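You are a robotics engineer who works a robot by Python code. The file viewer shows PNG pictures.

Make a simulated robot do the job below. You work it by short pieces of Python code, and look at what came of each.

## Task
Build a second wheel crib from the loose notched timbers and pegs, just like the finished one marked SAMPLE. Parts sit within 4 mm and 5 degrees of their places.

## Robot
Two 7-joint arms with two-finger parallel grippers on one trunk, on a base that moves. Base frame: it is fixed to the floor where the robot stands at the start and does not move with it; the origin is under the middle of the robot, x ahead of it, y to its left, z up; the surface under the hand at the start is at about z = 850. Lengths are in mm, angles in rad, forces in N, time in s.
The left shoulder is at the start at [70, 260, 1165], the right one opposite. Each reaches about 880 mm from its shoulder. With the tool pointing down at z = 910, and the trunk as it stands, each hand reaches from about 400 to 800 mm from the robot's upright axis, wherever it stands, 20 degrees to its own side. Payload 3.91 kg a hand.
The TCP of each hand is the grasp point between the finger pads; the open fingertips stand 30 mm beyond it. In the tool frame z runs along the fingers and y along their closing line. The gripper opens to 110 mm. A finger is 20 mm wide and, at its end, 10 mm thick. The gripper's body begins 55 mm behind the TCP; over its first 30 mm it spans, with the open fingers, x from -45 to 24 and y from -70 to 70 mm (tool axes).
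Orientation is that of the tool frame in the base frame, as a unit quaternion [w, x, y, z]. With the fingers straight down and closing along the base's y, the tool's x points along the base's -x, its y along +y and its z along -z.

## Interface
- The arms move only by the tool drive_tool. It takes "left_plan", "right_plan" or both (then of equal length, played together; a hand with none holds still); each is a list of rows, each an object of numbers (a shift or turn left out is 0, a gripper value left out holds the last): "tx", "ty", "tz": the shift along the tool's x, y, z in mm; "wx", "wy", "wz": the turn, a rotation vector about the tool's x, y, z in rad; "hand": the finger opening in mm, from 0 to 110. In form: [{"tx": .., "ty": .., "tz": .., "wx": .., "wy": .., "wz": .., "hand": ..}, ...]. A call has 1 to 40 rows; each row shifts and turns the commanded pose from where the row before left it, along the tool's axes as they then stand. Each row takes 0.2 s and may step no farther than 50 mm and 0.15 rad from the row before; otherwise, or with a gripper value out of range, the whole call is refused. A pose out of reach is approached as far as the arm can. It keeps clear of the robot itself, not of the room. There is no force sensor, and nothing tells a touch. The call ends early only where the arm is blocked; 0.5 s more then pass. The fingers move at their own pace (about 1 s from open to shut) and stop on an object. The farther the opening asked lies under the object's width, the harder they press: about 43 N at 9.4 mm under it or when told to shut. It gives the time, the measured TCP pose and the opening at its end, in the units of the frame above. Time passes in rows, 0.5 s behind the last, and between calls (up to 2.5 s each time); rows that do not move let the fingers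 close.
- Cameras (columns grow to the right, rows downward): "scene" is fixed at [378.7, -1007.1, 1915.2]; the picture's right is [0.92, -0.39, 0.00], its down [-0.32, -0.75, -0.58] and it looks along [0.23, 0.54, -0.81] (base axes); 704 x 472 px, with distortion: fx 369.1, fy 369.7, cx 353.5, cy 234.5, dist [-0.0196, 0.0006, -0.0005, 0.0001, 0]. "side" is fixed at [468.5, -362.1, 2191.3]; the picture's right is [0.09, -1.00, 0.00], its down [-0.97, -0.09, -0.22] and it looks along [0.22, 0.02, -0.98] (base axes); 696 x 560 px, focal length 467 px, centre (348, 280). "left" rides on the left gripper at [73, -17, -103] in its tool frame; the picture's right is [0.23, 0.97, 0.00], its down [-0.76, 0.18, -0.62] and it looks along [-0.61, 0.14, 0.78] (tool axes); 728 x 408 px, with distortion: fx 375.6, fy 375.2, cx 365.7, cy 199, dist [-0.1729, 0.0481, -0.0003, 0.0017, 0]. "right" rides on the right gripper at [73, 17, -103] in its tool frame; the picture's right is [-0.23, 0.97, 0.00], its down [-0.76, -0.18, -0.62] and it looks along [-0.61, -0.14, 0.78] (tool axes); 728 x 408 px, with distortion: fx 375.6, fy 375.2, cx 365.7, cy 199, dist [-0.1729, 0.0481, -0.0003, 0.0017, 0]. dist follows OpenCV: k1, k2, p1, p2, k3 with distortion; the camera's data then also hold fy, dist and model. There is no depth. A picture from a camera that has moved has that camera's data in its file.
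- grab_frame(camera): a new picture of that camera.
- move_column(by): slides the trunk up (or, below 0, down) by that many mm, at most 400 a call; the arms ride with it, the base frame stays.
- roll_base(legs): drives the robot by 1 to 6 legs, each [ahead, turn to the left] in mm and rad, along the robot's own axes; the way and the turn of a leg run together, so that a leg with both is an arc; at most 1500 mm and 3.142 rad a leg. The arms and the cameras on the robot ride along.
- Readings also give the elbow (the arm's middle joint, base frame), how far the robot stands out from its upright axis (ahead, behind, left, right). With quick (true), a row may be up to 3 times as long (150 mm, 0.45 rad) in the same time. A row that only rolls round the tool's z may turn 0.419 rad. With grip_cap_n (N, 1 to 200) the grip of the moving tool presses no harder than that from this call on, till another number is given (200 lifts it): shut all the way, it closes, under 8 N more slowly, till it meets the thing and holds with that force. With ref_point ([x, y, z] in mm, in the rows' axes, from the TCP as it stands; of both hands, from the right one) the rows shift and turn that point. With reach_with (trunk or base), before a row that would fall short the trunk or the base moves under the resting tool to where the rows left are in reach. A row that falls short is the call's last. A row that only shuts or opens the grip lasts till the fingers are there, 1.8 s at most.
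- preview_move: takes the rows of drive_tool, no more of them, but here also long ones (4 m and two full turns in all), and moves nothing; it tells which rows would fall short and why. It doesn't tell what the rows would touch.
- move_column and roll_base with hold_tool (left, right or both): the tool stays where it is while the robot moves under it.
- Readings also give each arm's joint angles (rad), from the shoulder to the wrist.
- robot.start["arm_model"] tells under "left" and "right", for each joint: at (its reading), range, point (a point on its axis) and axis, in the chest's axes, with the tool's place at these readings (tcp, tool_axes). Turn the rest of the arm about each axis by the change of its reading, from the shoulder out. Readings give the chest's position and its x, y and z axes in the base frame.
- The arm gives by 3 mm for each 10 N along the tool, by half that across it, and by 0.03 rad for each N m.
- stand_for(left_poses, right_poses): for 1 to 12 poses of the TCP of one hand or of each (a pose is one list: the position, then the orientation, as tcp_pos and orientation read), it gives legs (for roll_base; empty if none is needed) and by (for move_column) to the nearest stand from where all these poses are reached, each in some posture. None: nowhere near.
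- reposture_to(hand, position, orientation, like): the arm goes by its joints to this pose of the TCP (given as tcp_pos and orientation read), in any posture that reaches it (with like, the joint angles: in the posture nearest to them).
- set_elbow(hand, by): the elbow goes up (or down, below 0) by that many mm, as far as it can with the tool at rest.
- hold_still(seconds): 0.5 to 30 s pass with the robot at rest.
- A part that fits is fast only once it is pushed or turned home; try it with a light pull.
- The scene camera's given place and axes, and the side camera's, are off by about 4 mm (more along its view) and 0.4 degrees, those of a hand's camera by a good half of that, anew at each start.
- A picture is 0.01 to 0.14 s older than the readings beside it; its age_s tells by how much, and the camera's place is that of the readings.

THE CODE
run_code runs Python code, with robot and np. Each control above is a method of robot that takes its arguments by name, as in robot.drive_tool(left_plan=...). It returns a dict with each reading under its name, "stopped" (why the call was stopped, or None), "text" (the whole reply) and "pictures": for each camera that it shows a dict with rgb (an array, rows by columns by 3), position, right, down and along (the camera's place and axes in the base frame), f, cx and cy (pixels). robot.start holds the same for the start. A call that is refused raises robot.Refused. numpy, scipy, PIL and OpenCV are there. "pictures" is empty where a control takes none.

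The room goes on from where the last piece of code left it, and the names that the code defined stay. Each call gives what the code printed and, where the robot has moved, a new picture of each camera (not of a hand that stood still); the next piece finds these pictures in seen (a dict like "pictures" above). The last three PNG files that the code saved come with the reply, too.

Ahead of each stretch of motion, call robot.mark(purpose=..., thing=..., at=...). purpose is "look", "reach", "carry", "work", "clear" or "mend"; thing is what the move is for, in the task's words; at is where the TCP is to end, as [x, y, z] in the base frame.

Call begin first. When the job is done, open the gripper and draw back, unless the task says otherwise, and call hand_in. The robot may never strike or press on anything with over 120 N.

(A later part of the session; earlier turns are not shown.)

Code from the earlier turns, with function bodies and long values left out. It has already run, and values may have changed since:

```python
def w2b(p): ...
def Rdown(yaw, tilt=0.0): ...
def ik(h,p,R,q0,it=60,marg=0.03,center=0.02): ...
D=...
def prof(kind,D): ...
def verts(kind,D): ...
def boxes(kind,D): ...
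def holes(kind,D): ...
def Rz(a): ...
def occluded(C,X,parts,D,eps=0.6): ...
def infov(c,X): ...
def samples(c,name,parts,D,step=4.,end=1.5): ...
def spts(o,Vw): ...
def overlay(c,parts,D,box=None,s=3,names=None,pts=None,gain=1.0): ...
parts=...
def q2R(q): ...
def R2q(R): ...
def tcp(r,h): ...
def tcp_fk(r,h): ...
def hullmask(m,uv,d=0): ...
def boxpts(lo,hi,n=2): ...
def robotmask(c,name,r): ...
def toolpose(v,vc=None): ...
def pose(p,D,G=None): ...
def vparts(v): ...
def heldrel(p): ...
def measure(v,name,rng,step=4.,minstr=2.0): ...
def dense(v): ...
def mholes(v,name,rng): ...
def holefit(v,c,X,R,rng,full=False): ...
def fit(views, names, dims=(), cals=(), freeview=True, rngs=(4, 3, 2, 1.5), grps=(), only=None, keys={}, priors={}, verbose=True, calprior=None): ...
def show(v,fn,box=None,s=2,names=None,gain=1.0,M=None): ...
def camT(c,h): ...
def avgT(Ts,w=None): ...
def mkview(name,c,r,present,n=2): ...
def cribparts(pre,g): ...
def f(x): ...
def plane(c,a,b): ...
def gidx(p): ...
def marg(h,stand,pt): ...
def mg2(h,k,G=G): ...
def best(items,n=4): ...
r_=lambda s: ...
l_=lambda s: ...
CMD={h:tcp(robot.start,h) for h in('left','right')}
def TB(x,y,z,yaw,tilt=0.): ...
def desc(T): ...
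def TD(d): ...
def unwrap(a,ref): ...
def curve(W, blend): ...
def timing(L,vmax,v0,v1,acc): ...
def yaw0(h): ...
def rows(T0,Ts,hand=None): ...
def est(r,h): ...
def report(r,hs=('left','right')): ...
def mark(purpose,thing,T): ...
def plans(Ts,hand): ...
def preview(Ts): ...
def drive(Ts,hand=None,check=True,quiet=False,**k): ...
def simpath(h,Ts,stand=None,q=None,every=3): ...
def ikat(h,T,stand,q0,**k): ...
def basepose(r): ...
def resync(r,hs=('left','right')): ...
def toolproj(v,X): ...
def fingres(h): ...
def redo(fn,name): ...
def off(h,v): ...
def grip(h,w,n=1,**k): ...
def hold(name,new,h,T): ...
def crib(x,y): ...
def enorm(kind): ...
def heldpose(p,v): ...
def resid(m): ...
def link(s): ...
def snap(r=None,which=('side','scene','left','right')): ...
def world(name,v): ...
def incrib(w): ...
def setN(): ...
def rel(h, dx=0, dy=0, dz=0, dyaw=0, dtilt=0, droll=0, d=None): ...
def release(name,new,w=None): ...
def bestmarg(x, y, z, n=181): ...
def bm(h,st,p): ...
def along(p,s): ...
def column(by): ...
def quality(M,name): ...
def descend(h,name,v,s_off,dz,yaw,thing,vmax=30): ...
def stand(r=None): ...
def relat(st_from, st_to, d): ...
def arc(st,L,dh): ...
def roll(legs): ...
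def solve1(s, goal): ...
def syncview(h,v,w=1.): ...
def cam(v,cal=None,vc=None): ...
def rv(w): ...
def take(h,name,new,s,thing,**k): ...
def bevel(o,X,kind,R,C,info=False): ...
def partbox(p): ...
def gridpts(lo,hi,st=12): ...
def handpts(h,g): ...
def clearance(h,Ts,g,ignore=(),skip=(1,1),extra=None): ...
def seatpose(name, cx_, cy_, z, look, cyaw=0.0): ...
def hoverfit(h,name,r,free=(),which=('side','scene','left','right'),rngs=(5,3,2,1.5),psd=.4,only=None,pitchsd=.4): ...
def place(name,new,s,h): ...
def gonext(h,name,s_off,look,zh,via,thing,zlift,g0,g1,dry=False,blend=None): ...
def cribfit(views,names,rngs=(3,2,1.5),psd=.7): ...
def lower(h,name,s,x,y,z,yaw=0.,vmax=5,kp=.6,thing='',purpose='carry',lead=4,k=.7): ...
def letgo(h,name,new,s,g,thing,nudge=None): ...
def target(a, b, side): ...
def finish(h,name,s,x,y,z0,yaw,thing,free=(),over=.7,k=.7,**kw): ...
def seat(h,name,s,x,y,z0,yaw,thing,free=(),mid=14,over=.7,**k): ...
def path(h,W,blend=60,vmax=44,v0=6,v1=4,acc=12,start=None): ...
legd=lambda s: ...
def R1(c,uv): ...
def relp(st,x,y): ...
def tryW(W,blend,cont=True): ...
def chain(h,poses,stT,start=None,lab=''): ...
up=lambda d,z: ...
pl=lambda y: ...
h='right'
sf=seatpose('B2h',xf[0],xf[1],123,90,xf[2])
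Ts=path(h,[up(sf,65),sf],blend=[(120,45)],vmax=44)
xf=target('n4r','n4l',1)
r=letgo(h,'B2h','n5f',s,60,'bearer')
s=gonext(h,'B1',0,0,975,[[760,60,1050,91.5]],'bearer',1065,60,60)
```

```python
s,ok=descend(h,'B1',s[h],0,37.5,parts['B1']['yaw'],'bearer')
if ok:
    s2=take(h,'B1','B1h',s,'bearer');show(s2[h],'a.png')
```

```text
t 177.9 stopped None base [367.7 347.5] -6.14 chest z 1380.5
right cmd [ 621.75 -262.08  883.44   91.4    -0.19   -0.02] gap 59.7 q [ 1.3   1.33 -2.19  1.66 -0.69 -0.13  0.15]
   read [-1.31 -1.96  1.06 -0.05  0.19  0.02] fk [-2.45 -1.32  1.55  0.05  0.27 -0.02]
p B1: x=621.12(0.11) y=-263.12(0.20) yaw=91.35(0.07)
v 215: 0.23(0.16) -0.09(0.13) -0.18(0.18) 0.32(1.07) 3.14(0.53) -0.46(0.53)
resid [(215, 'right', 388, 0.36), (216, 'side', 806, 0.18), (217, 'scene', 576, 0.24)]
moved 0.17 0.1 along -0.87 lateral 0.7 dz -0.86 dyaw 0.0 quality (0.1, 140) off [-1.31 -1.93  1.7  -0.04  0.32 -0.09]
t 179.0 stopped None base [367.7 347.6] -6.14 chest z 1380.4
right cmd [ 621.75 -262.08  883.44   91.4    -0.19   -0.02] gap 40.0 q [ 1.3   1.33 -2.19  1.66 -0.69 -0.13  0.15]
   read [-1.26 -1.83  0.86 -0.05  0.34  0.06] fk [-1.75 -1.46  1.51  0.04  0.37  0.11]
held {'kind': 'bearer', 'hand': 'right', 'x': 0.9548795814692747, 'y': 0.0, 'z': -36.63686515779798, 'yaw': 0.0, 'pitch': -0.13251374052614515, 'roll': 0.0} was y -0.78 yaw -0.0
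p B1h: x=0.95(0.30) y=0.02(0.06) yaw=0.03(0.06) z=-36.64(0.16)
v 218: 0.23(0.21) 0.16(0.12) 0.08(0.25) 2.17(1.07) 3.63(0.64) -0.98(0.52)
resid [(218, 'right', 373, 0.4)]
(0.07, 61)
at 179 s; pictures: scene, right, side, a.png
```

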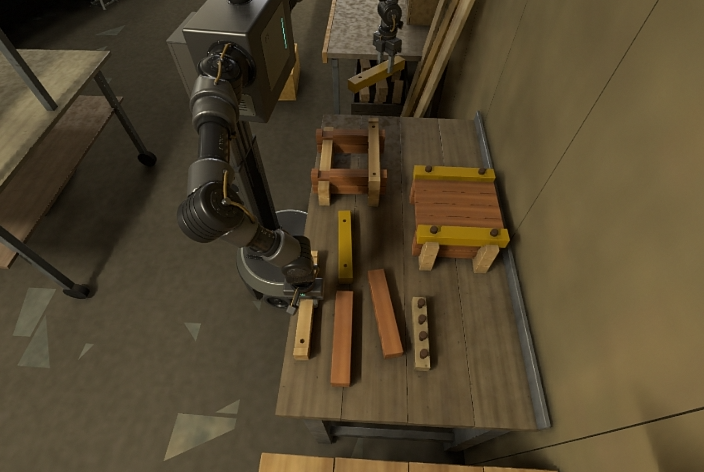

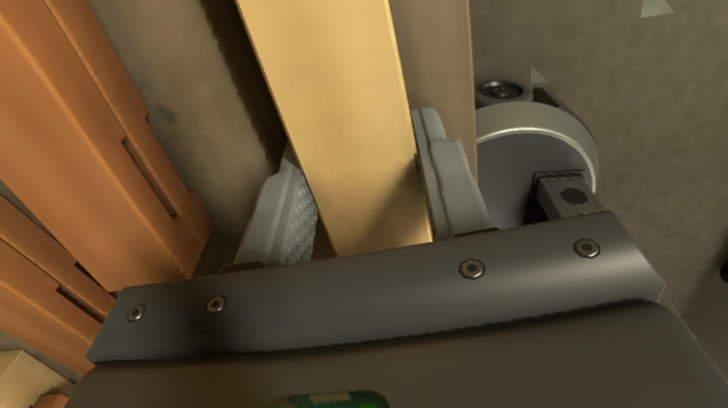

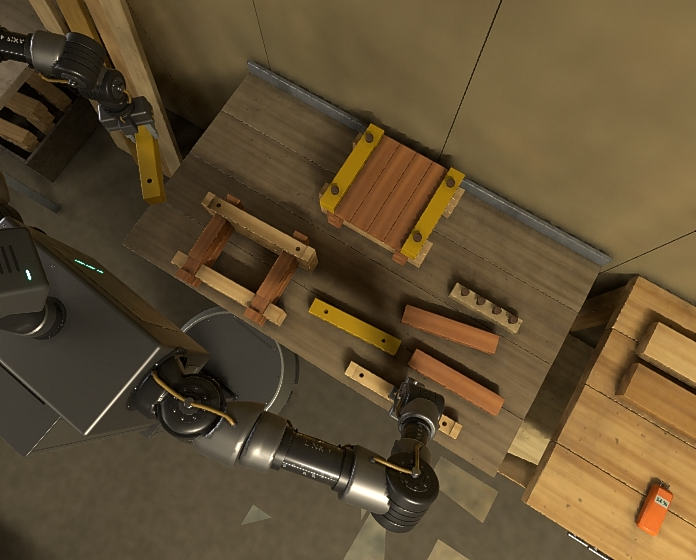

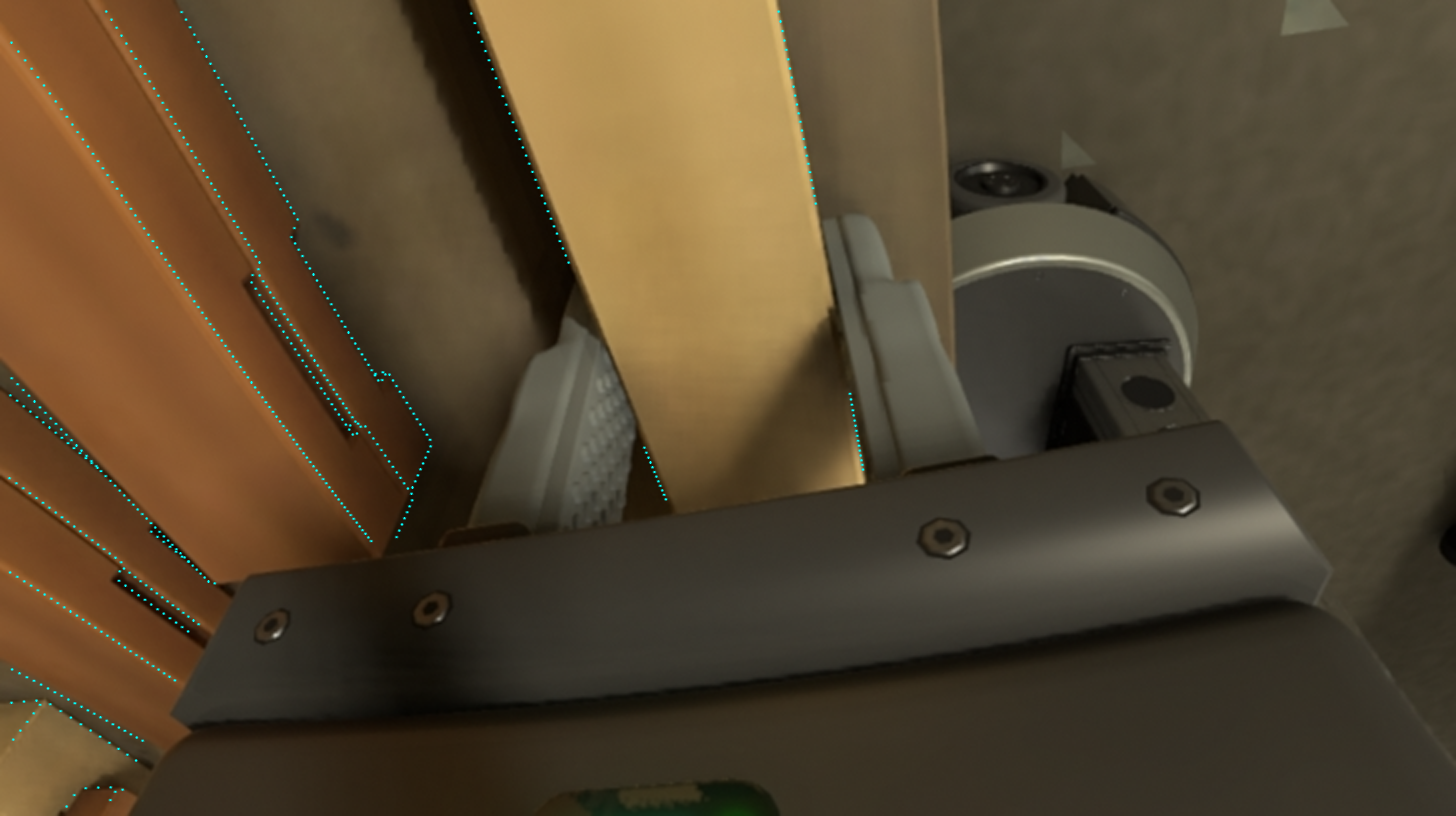

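```python
xn=target('n4r','n4l',-1);c=desc(CMD[h]);sn=seatpose('B1h',xn[0],xn[1],123,90,xn[2])+[0,1,0,0,0,0]
W=[[c[0],c[1],975,c[3]],[725,-70,1030,91.5],[715,160,1030,91.5],up(sn,18),sn]
Ts=path(h,W,blend=[(50,80),100,100,(50,14)],vmax=44);print(len(Ts))
clearance(h,Ts,40);simpath(h,Ts,every=3);pr=preview({h:Ts})
if pr['text'].startswith('every row'):
    mark('carry','bearer',Ts[-1]);r=drive({h:Ts})
    s,M=hoverfit(h,'B1h',r,free=['n4r','n4l','n5f'],psd=.25)
    show(s['right'],'a.png');show(s['scene'],'b.png',box=(280,80,460,240),s=6);show(s['side'],'c.png',box=(150,160,360,340),s=5)
```

```text
target [-89.9   -0.18] -0.01 span 220.35
19
clear P1t:48 P1t:55 P1t:61 P1t:71 P1t:74 P1t:80 P1t:89 n3n:70 n4r:49 n4r:31 n4r:31 n4r:30 n4r:30 n4r:29 n4r:29 n4r:28 n4r:25 n4r:18 n4l:8
0 [ 1.15  1.37 -1.94  1.67 -0.79 -0.15  0.12] 0.1 [ 621.75 -262.08  895.25   91.4 ]
3 [ 1.13  1.44 -1.59  1.91 -1.15 -0.2   0.29] 0.0 [ 640.43 -227.32  980.77   91.41]
6 [ 1.37  1.18 -1.71  2.1  -1.33 -0.23  0.76] 0.0 [ 697.41 -115.55 1015.43   91.47]
9 [ 1.59  0.8  -1.97  2.24 -1.25 -0.23  1.26] 0.0 [ 720.97   11.09 1029.75   91.5 ]
12 [ 1.63  0.37 -2.04  2.29 -1.19 -0.25  1.73] 0.0 [ 708.49  140.71 1029.64   91.52]
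15 [ 1.63 -0.06 -2.04  2.29 -1.17 -0.25  2.15] 0.0 [ 656.87  258.96 1027.39   91.61]
18 [ 1.56 -0.23 -2.04  2.21 -1.2  -0.28  2.25] 0.0 [ 628.94  306.51 1008.13   91.67]
every row is in reach
t 183.3 stopped None base [367.7 347.6] -6.14 chest z 1379.0
right cmd [ 628.94  306.51 1008.13   91.67    0.13    0.  ] gap 40.0 q [ 1.54 -0.22 -2.02  2.23 -1.23 -0.28  2.27]
   read [-1.11 -1.74 -0.63 -0.32 -0.07  0.1 ] fk [-1.37 -2.81 -0.57 -0.26  0.01  0.06]
p B1h: x=0.94(0.29) y=0.07(0.06) z=-37.13(0.26) yaw=-0.02(0.05) pitch=-0.59(0.26)
p n4r: dx=0.14(0.22) dy=-0.07(0.16) yaw=0.24(0.06)
p n4l: dx=-0.03(0.22) dy=0.47(0.21) yaw=0.23(0.06)
p n5f: dx=-0.62(0.15) dy=-0.19(0.20) yaw=90.16(0.05)
v 221: 0.43(0.26) 0.49(0.19) -0.05(0.31) -0.41(0.54) 0.06(0.83) 1.18(0.58)
v 222: 0.71(0.23) -0.46(0.23) 0.03(0.26) 0.47(1.10) -0.32(1.10) -2.24(0.97)
resid [(219, 'side', 548, 0.16), (220, 'scene', 523, 0.23), (221, 'left', 219, 0.28), (222, 'right', 299, 0.59)]
held in crib [-91.32  -0.52 121.87  -0.5   -0.52  -0.06] (0.29, 71) off [-1.4  -1.7  -0.64 -0.44 -0.06  0.06]
   n4r [   0.14 -110.07    0.24] (0.37, 43)
   n4l [ -0.03 110.47   0.23] (0.22, 27)
   n5f [89.38 -0.19  0.16] (0.46, 158)
at 183 s; pictures: scene, right, side, a.png, b.png, c.png
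```

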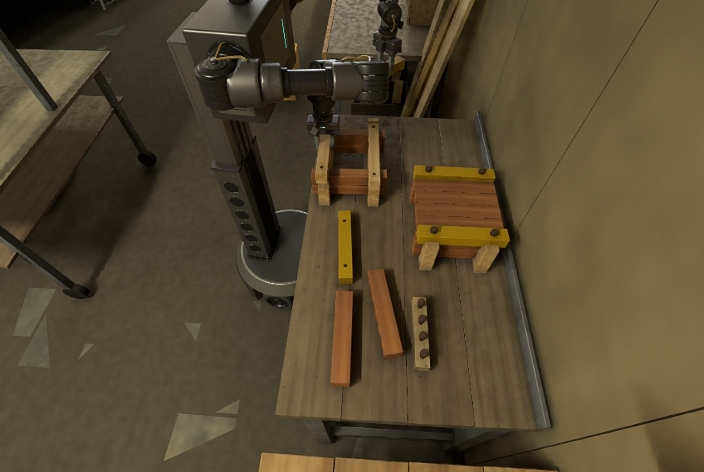

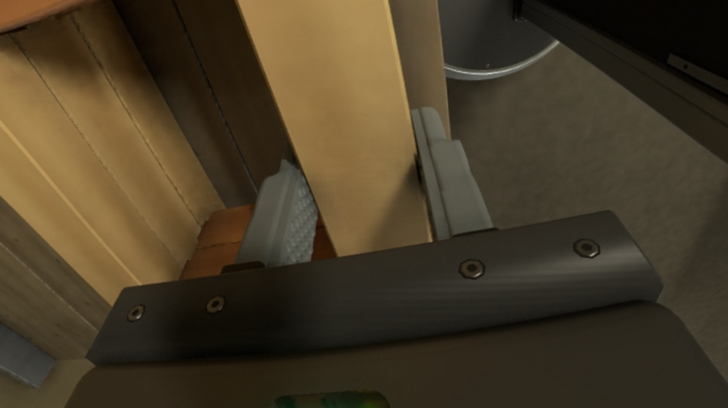

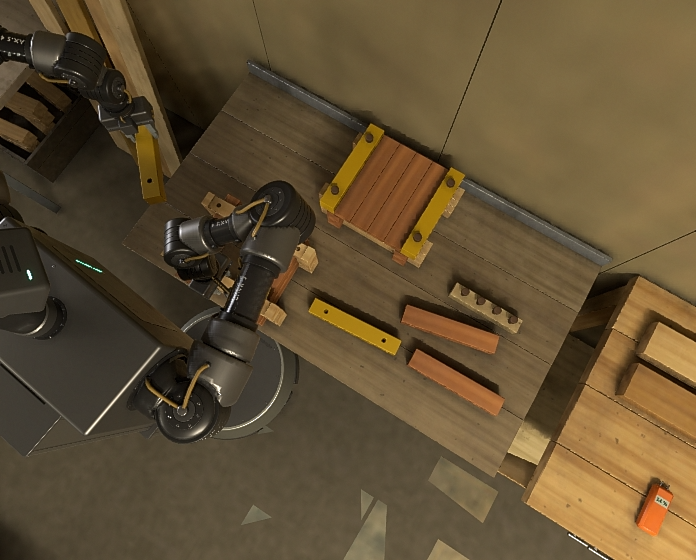

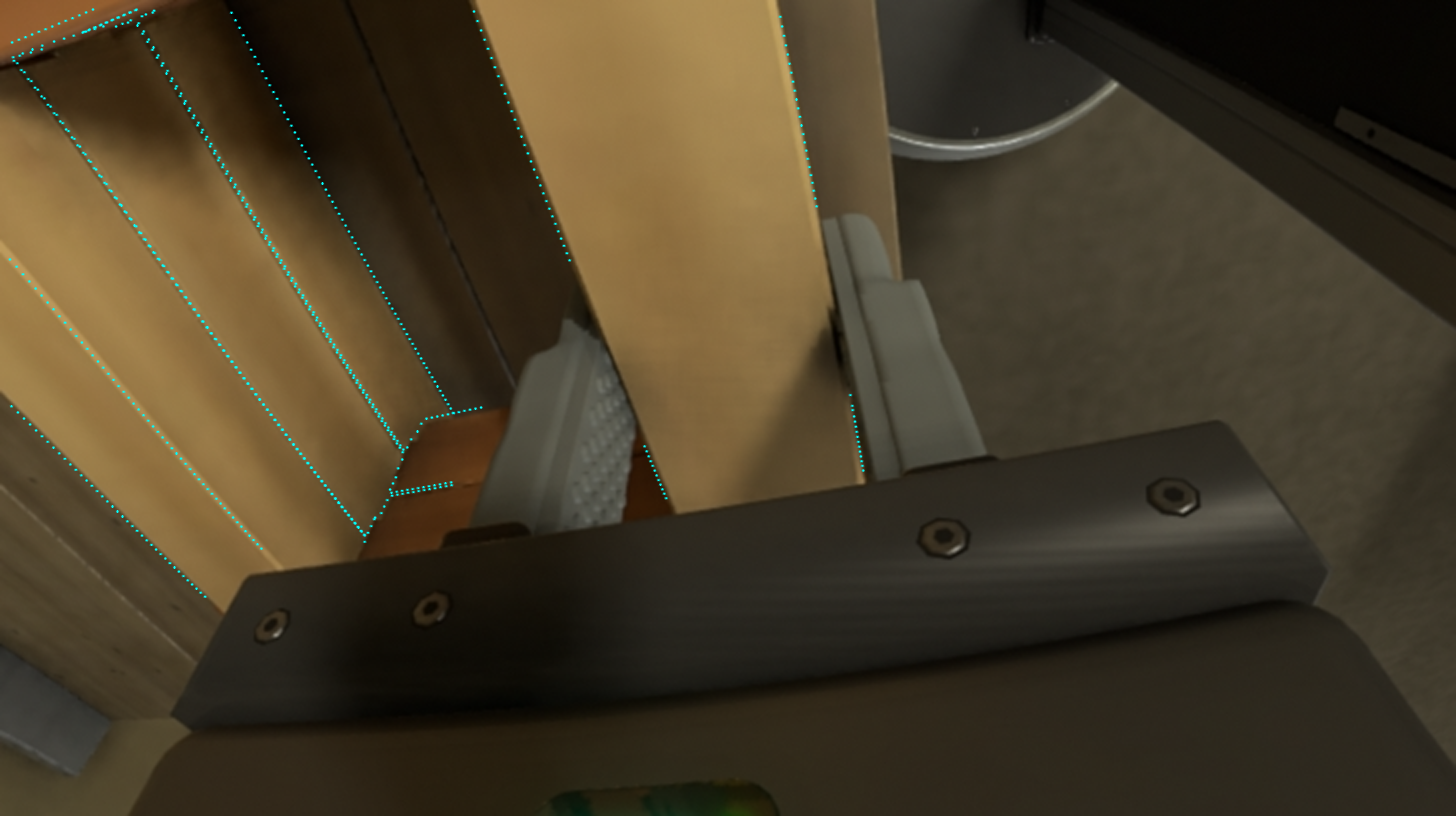

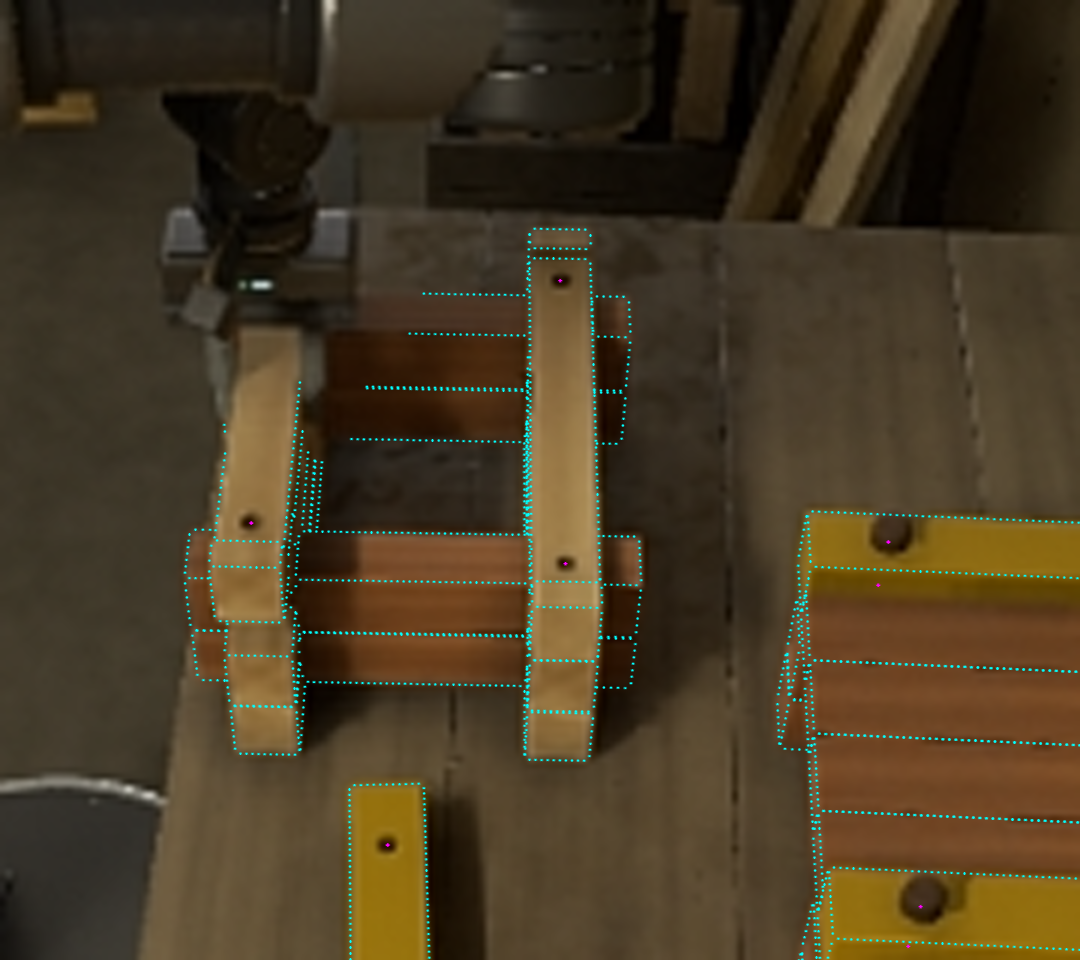

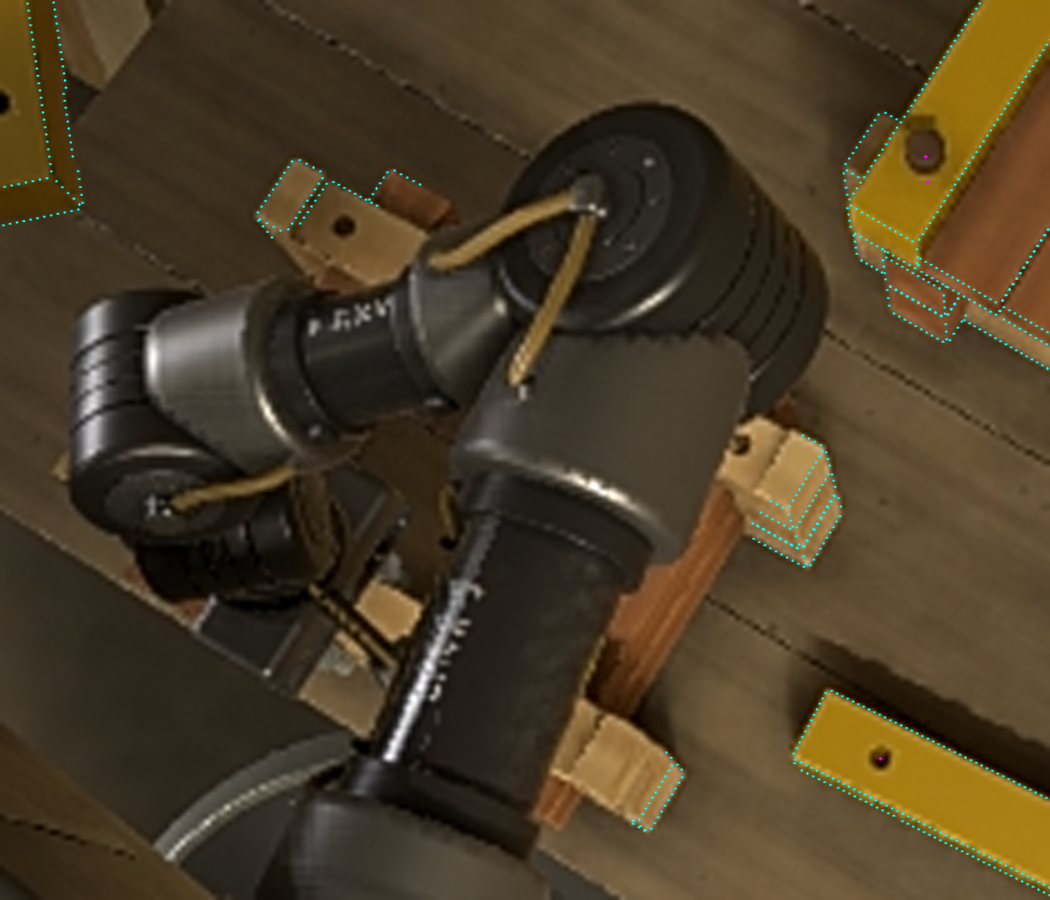

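```python
xn=target('n4r','n4l',-1)
s,ok=seat(h,'B1h',s,-90.15,xn[1],92,xn[2],'bearer',free=['n4r','n4l'])
show(s['right'],'a.png');show(s['scene'],'b.png',box=(280,80,460,240),s=6)
```

```text
target [-89.94  -0.17] 0.04 span 220.56
t 184.5 stopped None base [367.7 347.6] -6.14 chest z 1379.0
right cmd [629.58 306.72 992.26  92.21   0.44   0.  ] gap 40.0 q [ 1.51 -0.23 -2.05  2.18 -1.23 -0.3   2.23]
   read [-0.7  -0.44 -0.76 -0.2   0.22 -0.02] fk [-1.79 -1.49 -1.46 -0.3   0.3  -0.07]
p B1h: x=1.07(0.29) y=0.07(0.06) z=-37.61(0.24) yaw=-0.01(0.04) pitch=-0.60(0.25)
p n4r: dx=0.17(0.14) dy=-0.24(0.12) yaw=0.24(0.04)
p n4l: dx=-0.07(0.14) dy=0.54(0.14) yaw=0.23(0.04)
v 225: 0.42(0.25) 0.46(0.19) -0.20(0.31) 0.11(0.54) 0.38(0.82) 1.04(0.57)
v 226: 0.13(0.21) -0.11(0.22) -0.28(0.25) -0.67(1.08) 0.12(1.09) -1.18(0.96)
resid [(223, 'side', 549, 0.17), (224, 'scene', 520, 0.23), (225, 'left', 218, 0.26), (226, 'right', 256, 0.45)]
held in crib [-90.63   0.46 105.11   0.2    0.2    0.03] (0.28, 73) off [-1.31 -0.57 -1.05 -0.29  0.36 -0.03]
   n4r [   0.17 -110.24    0.24] (0.28, 37)
   n4l [ -0.07 110.54   0.23] (0.19, 27)
t 185.9 stopped None base [367.7 347.6] -6.14 chest z 1379.0
right cmd [629.85 306.38 978.45  92.06   0.38   0.  ] gap 40.0 q [ 1.48 -0.22 -2.07  2.15 -1.22 -0.33  2.2 ]
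   read [-1.87 -0.76  0.05 -0.14  0.29 -0.02] fk [ 0.   -0.73  0.03 -0.19  0.29  0.11]
p B1h: x=1.22(0.29) y=0.05(0.05) z=-38.01(0.22) yaw=0.00(0.04) pitch=-0.70(0.25)
p n4r: dx=0.25(0.22) dy=-0.32(0.23) yaw=0.25(0.06)
p n4l: dx=-0.12(0.23) dy=0.54(0.21) yaw=0.23(0.06)
v 229: 0.34(0.26) 0.55(0.19) -0.20(0.31) 0.08(0.54) 0.27(0.83) 1.09(0.58)
v 230: 0.35(0.20) 0.24(0.22) 0.15(0.23) -0.53(1.04) -0.24(1.11) 0.74(0.96)
resid [(227, 'side', 549, 0.16), (228, 'scene', 518, 0.24), (229, 'left', 217, 0.28), (230, 'right', 228, 0.32)]
held in crib [-90.54  -0.09  92.27   0.23   0.03  -0.02] (0.23, 70) off [-1.52 -1.05  0.33 -0.12  0.34  0.02]
   n4r [   0.25 -110.32    0.25] (0.26, 36)
   n4l [ -0.12 110.54   0.23] (0.17, 24)
seated True
at 186 s; pictures: scene, right, side, a.png, b.png
```

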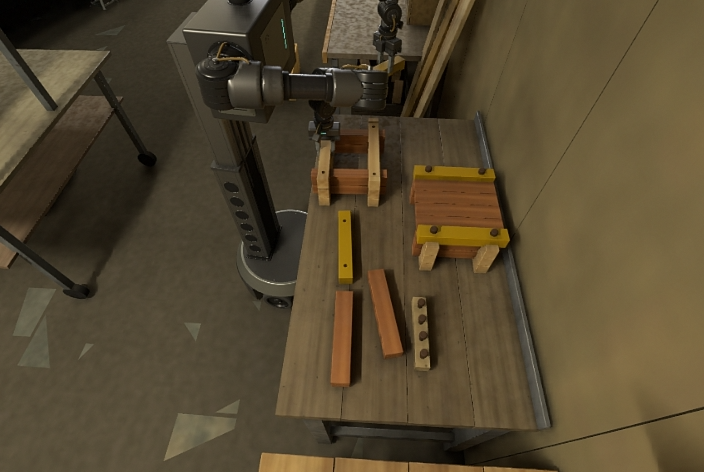

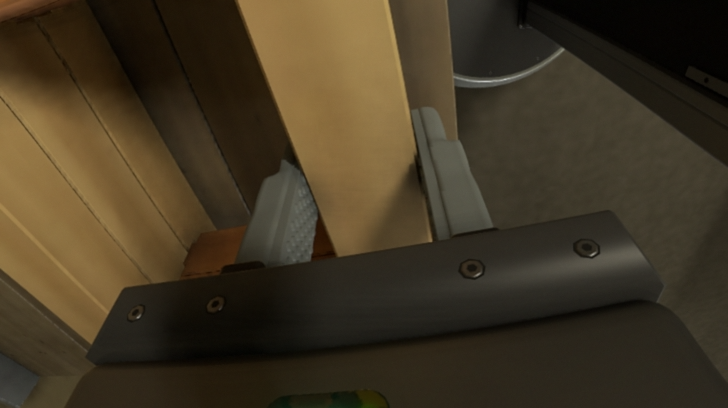

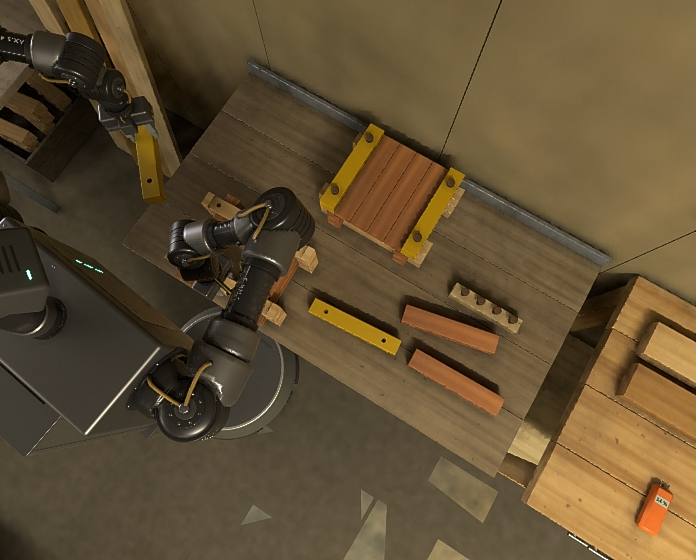

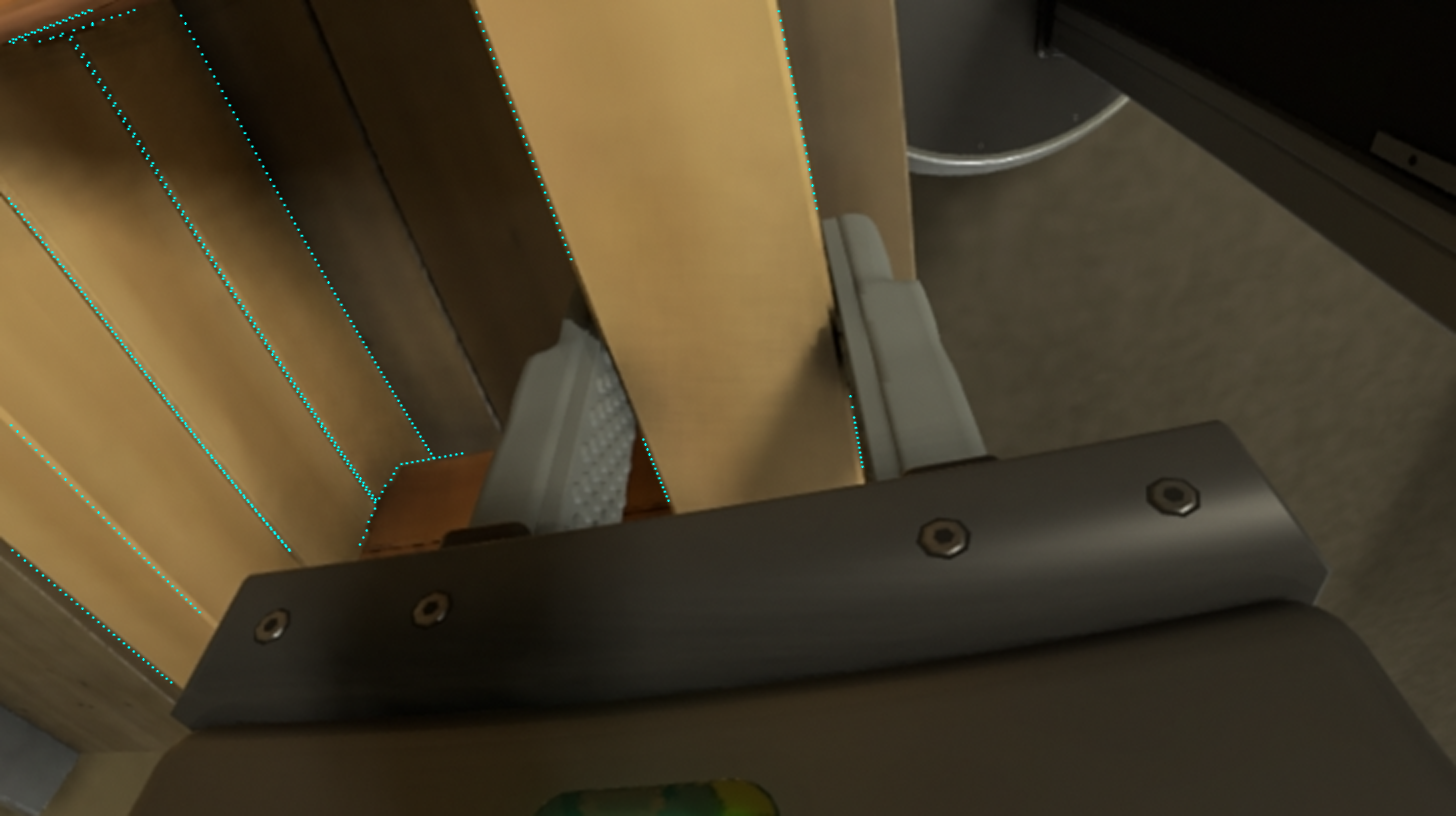

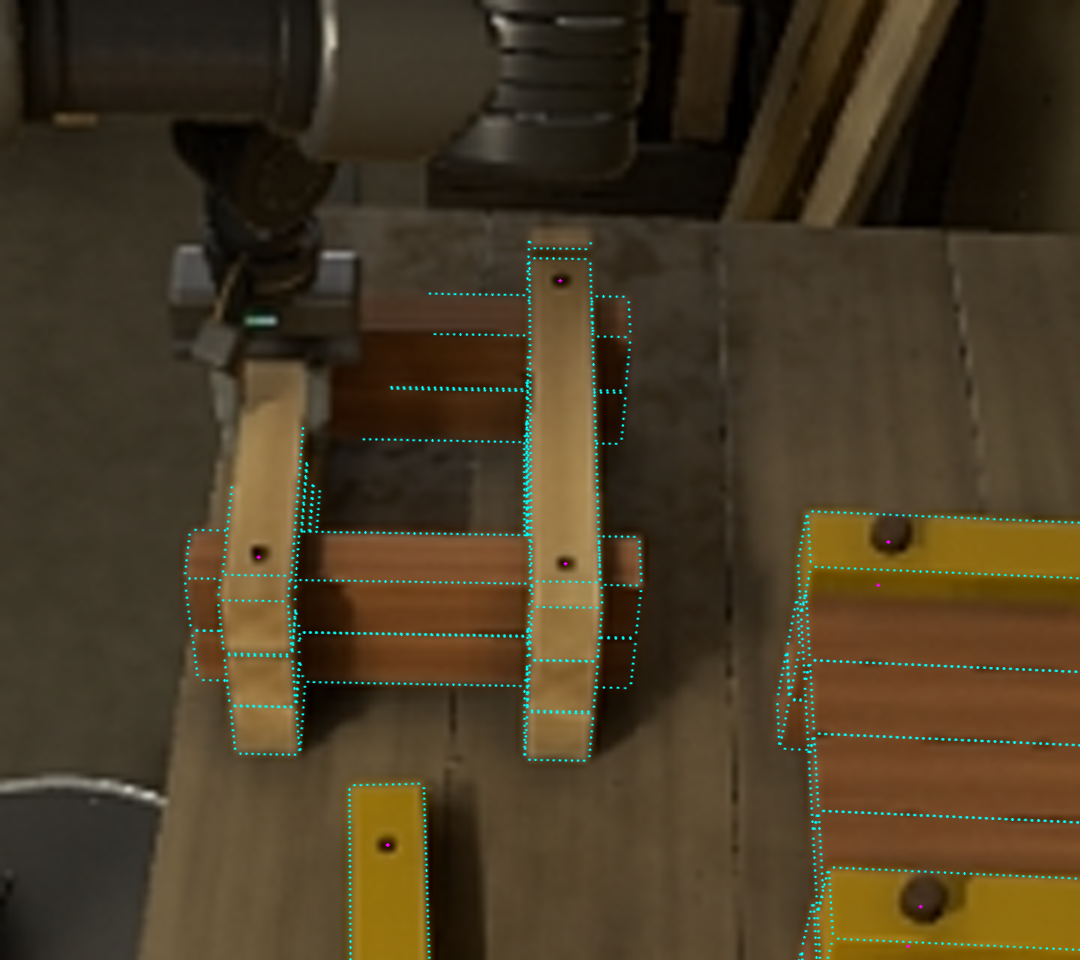

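```python
def hoverfit(h,name,r,free=(),which=('side','scene','left','right'),rngs=(5,3,2,1.5),psd=.4,only=None,pitchsd=.3,zsd=.08,xsd=.3):
    s=snap(r,which);p=parts[name]
    pr={(name,'x'):(p['x'],xsd),(name,'z'):(p['z'],zsd),(name,'y'):(0,.1),(name,'yaw'):(0,.05),(name,'pitch'):(p['pitch'],pitchsd)}
    for n in free:
        for k in (['dx','dy'] if 'grp' in parts[n] else ['x','y']): pr[(n,k)]=(parts[n].get(k,0),psd)
        pr[(n,'yaw')]=(parts[n]['yaw'],psd*.25)
    M=fit(list(s.values()),[name]+list(free),keys={name:['x','y','z','yaw','pitch']},priors=pr,rngs=rngs,only=only)
    print('held in crib',incrib(world(name,s[h])),quality(M,name),'off',off(h,s[h]))
    for n in free: print('  ',n,incrib(world(n,None))[[0,1,3]],quality(M,n))
    return s,M
r=letgo(h,'B1h','n5n',s,60,'bearer',nudge=(0.2,0,-1.6))
gonext(h,'P1t',0,0,985,[[700,150,1045,91.5],[735,-80,1030,91.5]],'plank',1045,60,72,dry=True,blend=[(25,50),100,100])
```

```text
t 186.9 stopped None base [367.7 347.6] -6.14 chest z 1379.0
right cmd [630.05 306.39 976.85  92.06   0.38   0.  ] gap 59.8 q [ 1.47 -0.22 -2.08  2.15 -1.21 -0.34  2.19]
   read [-0.2  -0.96 -0.35 -0.14  0.03  0.01] fk [-0.79 -1.05 -0.76 -0.24 -0.02  0.05]
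clear n5n:14 n5n:14 n5n:25 n5n:29 n5n:29 n5n:28 n5n:27 n5n:48 n5n:88 Y1:117 Y1:113 Y1:108 Y1:103 Y1:97 P1t:90 P1t:83 P1t:76 P1t:71 P1t:68 P1t:67
0 [ 1.5  -0.22 -2.05  2.17 -1.22 -0.31  2.21] 0.0 [630.05 306.39 988.46  92.06]
3 [ 1.69 -0.06 -2.02  2.34 -1.15 -0.22  2.19] 0.0 [ 653.41  254.17 1045.     91.87]
6 [ 1.69  0.38 -2.08  2.36 -1.15 -0.24  1.76] 0.0 [ 698.87  130.57 1042.83   91.55]
9 [ 1.65  0.82 -2.04  2.24 -1.21 -0.2   1.24] 0.0 [ 722.53    1.09 1035.21   91.5 ]
12 [ 1.58  1.12 -1.94  1.97 -1.23 -0.14  0.7 ] 0.0 [ 734.21 -129.54 1021.59   91.47]
15 [ 1.46  1.24 -1.83  1.57 -1.2  -0.04  0.2 ] 0.0 [ 735.5  -259.93 1001.54   91.39]
18 [ 1.36  1.2  -1.77  1.14 -1.18  0.09 -0.17] 0.0 [ 735.77 -354.96  986.51   91.34]
19 [ 1.35  1.19 -1.76  1.08 -1.18  0.11 -0.21] 0.0 [ 735.8  -364.49  985.     91.33]
every row is in reach
at 187 s; pictures: scene, right, side
```

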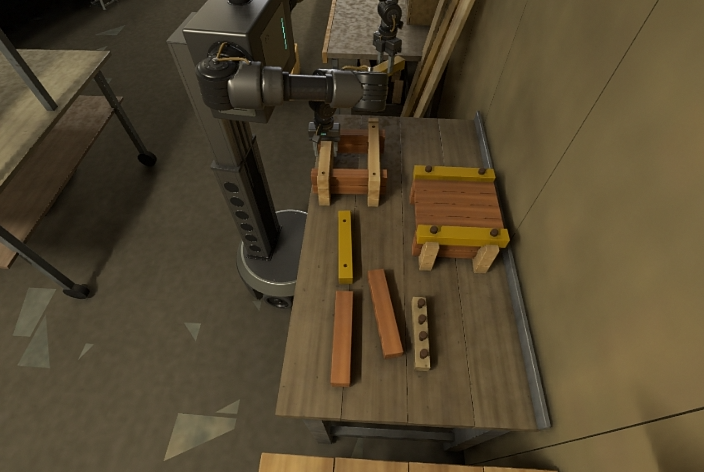

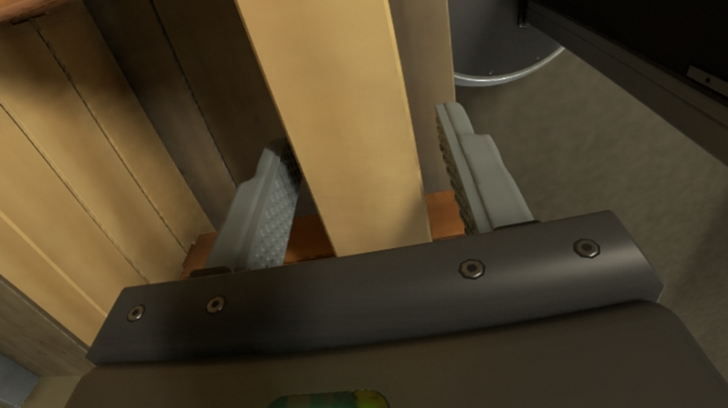

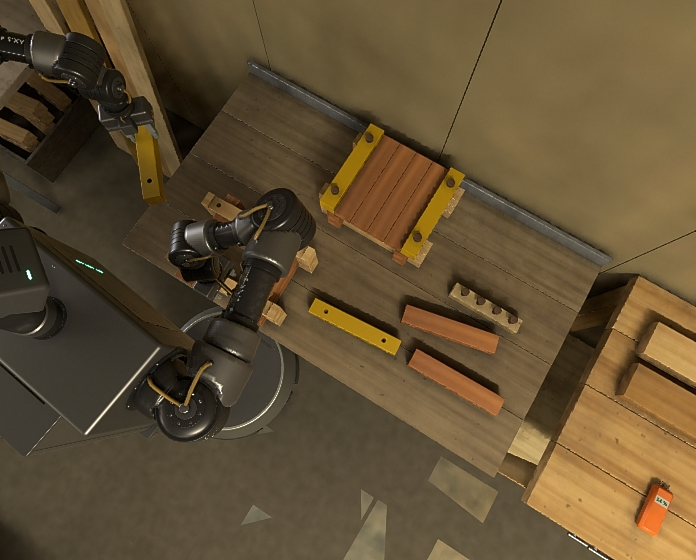

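```python
s=gonext(h,'P1t',0,0,1003,[[700,150,1048,91.5],[735,-80,1035,91.5]],'plank',1048,60,72,blend=[(25,50),100,100])
cribfit([s['side'],s['scene']],['n5f','n5n','n4l','n4r'])
M=fit([s[h],s['side'],s['scene']],['P1t','P1b','P2t','P2b'],dims=['Wp'],rngs=(3,2,1.5))
show(s['right'],'a.png');show(s['side'],'c.png',box=(150,160,360,340),s=5)
```

```text
clear n5n:14 n5n:14 n5n:27 n5n:32 n5n:32 n5n:31 n5n:30 n5n:48 n5n:87 Y1:121 Y1:118 Y1:114 Y1:111 Y1:106 P1t:101 P1t:96 P1t:91 P1t:88 P1t:86 P1t:85
t 191.3 stopped None base [367.7 347.5] -6.14 chest z 1380.0
right cmd [ 735.8  -364.49 1003.     91.33    0.      0.  ] gap 71.9 q [ 1.62  1.19 -2.15  1.16 -1.08  0.22 -0.11]
   read [-1.01 -0.77  1.9   0.33  0.    0.  ] fk [-1.63 -1.    1.18  0.29  0.02 -0.06]
p P1t: x=736.67(0.22) y=-364.45(0.35) yaw=91.93(0.15)
v 234: -0.41(0.16) -1.03(0.20) 0.69(0.26) -0.97(0.92) 0.94(0.91) -0.88(0.45)
resid [(234, 'right', 463, 0.34), (231, 'side', 505, 0.19), (232, 'scene', 353, 0.26)]
off [-1.31 -2.49  2.28  0.19  0.08 -0.04] (0.48, 130)
   n5f [89.87 -0.1  92.    0.1 ] (0.11, 70)
   n5n [-89.8    0.21  92.     0.19] (0.08, 64)
   n4l [ -0.07 110.46  69.     0.34] (0.25, 72)
   n4r [   0.23 -110.1    69.      0.35] (0.22, 79)
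p P1t: x=736.32(0.19) y=-364.07(0.34) yaw=91.16(0.12)
p P1b: x=736.36(0.33) y=-364.44(19.98) yaw=89.97(0.33)
p P2t: x=854.80(0.22) y=-281.49(0.14) yaw=102.01(0.11)
p P2b: x=856.42(0.21) y=-281.04(0.20) yaw=101.95(0.09)
d Wp: Wp=52.24(0.20)
v 234: -0.33(0.19) -0.84(0.25) 0.71(0.26) -0.28(0.96) 0.95(0.94) -1.94(0.52)
resid [(234, 'right', 490, 0.32), (231, 'side', 749, 0.18), (232, 'scene', 544, 0.21)]
at 191 s; pictures: scene, right, side, a.png, c.png
```

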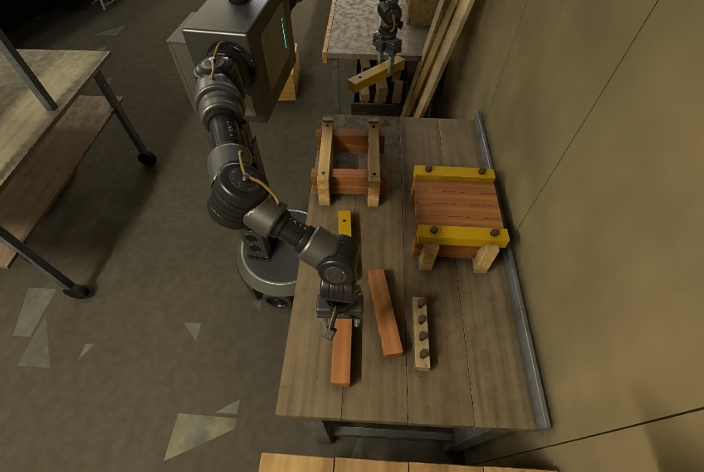

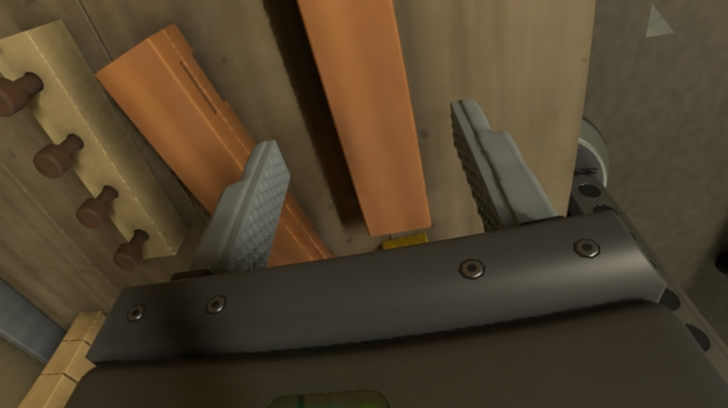

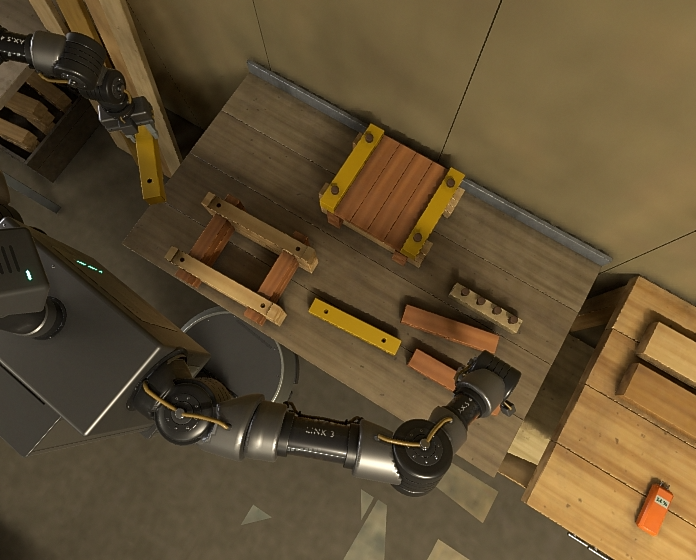

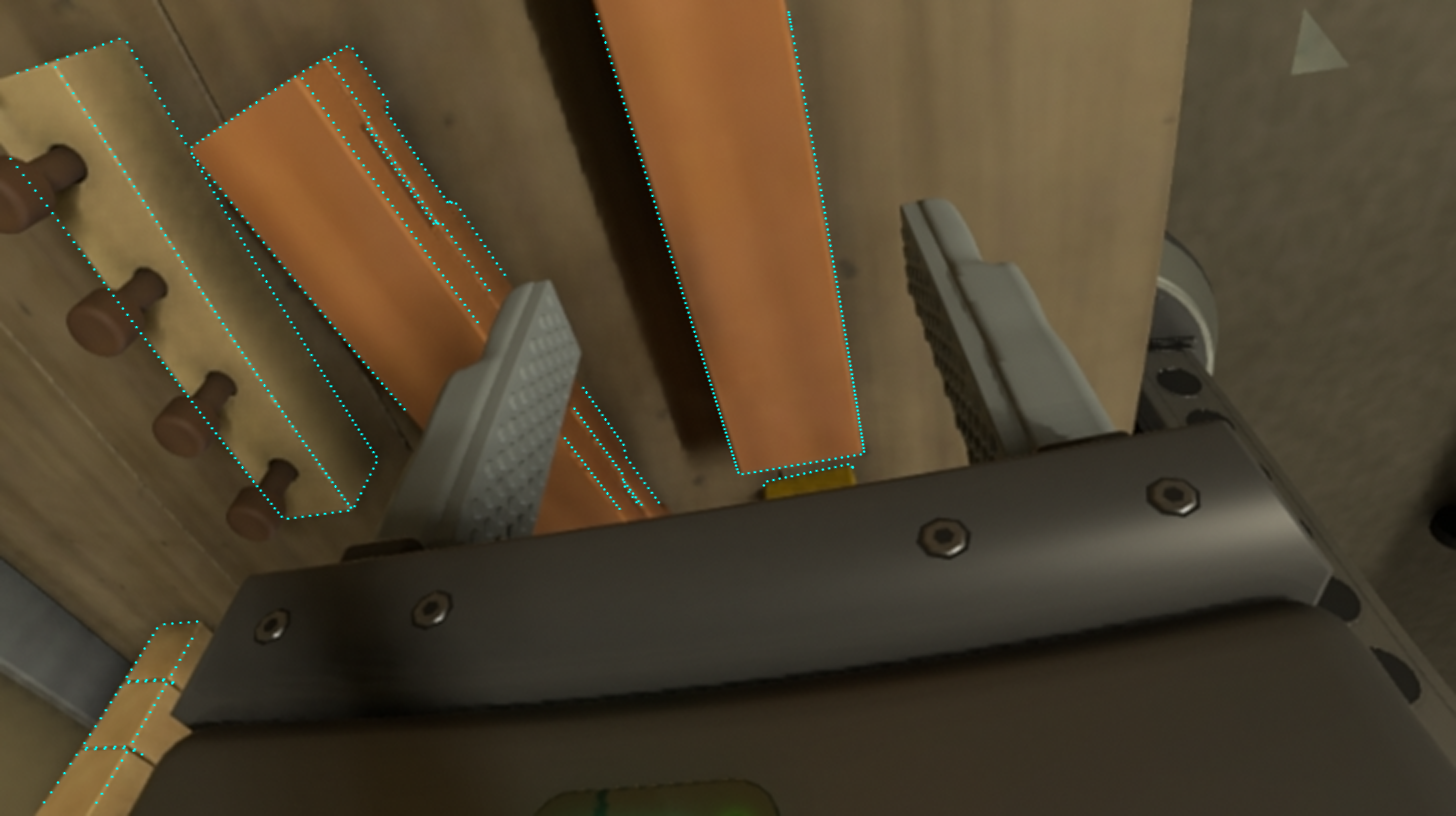

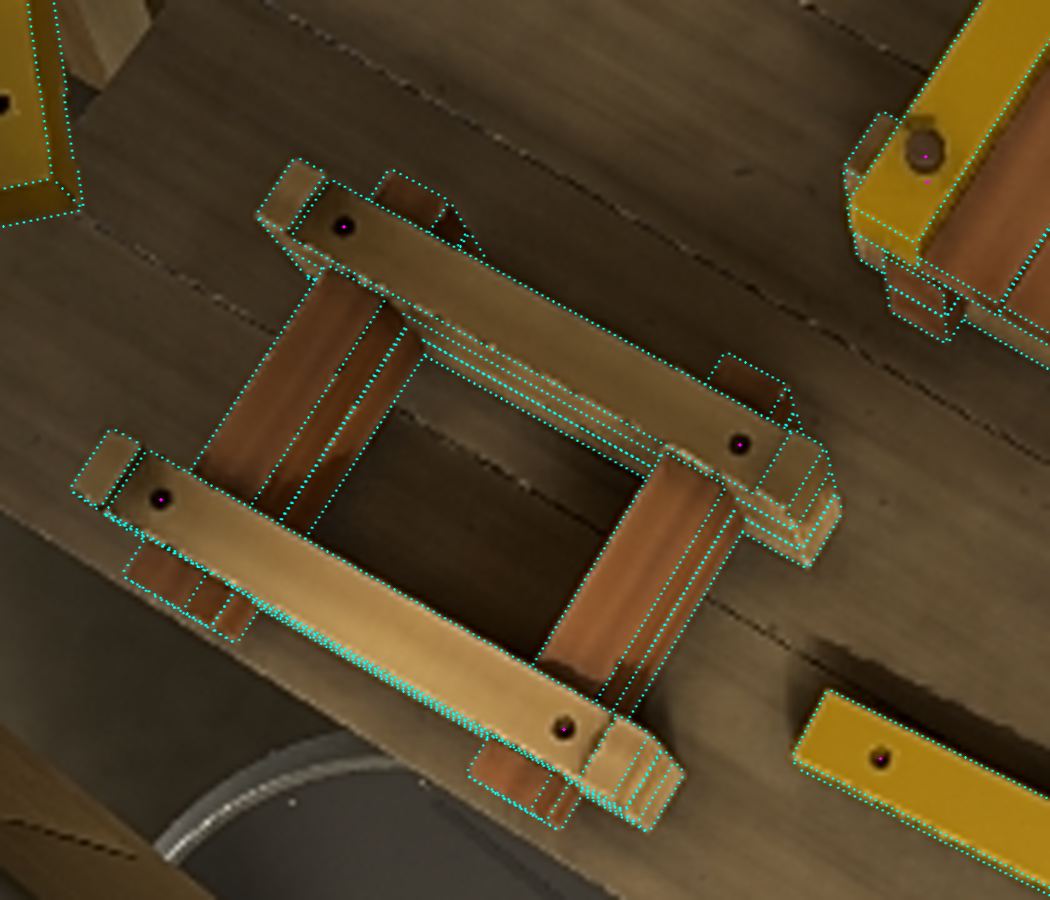

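```python
parts['P1b'].update(x=737.77,y=-364.42,yaw=91.5);parts['P1t']['yaw']=91.3
s,ok=descend(h,'P1t',s[h],0,35.5,parts['P1t']['yaw'],'plank')
dz=desc(toolpose(s[h]))[2]-D['zt']-20;print(dz)
if ok and 32.5<dz<38.5:
    s2=take(h,'P1t','P1th',s,'plank');show(s2[h],'a.png')
else: show(s[h],'a.png')
```

```text
t 193.0 stopped None base [367.7 347.6] -6.14 chest z 1380.0
right cmd [ 737.64 -361.78  901.69   91.17   -0.03    0.04] gap 71.9 q [ 1.3   1.05 -2.12  0.96 -0.82  0.3  -0.07]
   read [ 1.14 -2.53  1.81 -0.08  0.12 -0.1 ] fk [-0.29 -1.31  1.12 -0.05  0.2  -0.05]
p P1t: x=736.46(0.18) y=-364.06(0.50) yaw=91.24(0.14)
v 235: -1.15(0.17) 0.36(0.12) 0.36(0.23) 0.25(1.12) 1.68(0.72) -0.83(0.66)
resid [(235, 'right', 306, 0.44), (236, 'side', 617, 0.16), (237, 'scene', 547, 0.21)]
moved 0.14 0.0 along -0.2 lateral -0.26 dz -0.19 dyaw -0.22 quality (0.55, 124) off [-0.91 -2.47  2.11 -0.16  0.18 -0.17]
35.30701408971015
t 194.3 stopped None base [367.7 347.6] -6.14 chest z 1380.0
right cmd [ 737.64 -361.78  901.69   91.17   -0.03    0.04] gap 51.6 q [ 1.3   1.05 -2.12  0.96 -0.82  0.3  -0.07]
   read [ 1.14 -2.31  1.61 -0.17  0.12 -0.1 ] fk [-0.08 -0.96  1.16 -0.18  0.16  0.01]
held {'kind': 'plank', 'hand': 'right', 'x': 0.29481805083771767, 'y': 0.0, 'z': -35.30683861844723, 'yaw': 0.0, 'pitch': -0.15511793041011765, 'roll': 0.0} was y 0.18 yaw 0.22
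p P1th: x=0.30(0.30) y=-0.08(0.07) yaw=0.04(0.06) z=-35.43(0.17)
v 238: -1.19(0.22) 0.54(0.13) 0.32(0.29) 0.17(1.13) 1.73(0.82) -0.47(0.68)
resid [(238, 'right', 284, 0.31)]
(0.31, 79)
at 194 s; pictures: scene, right, side, a.png
```

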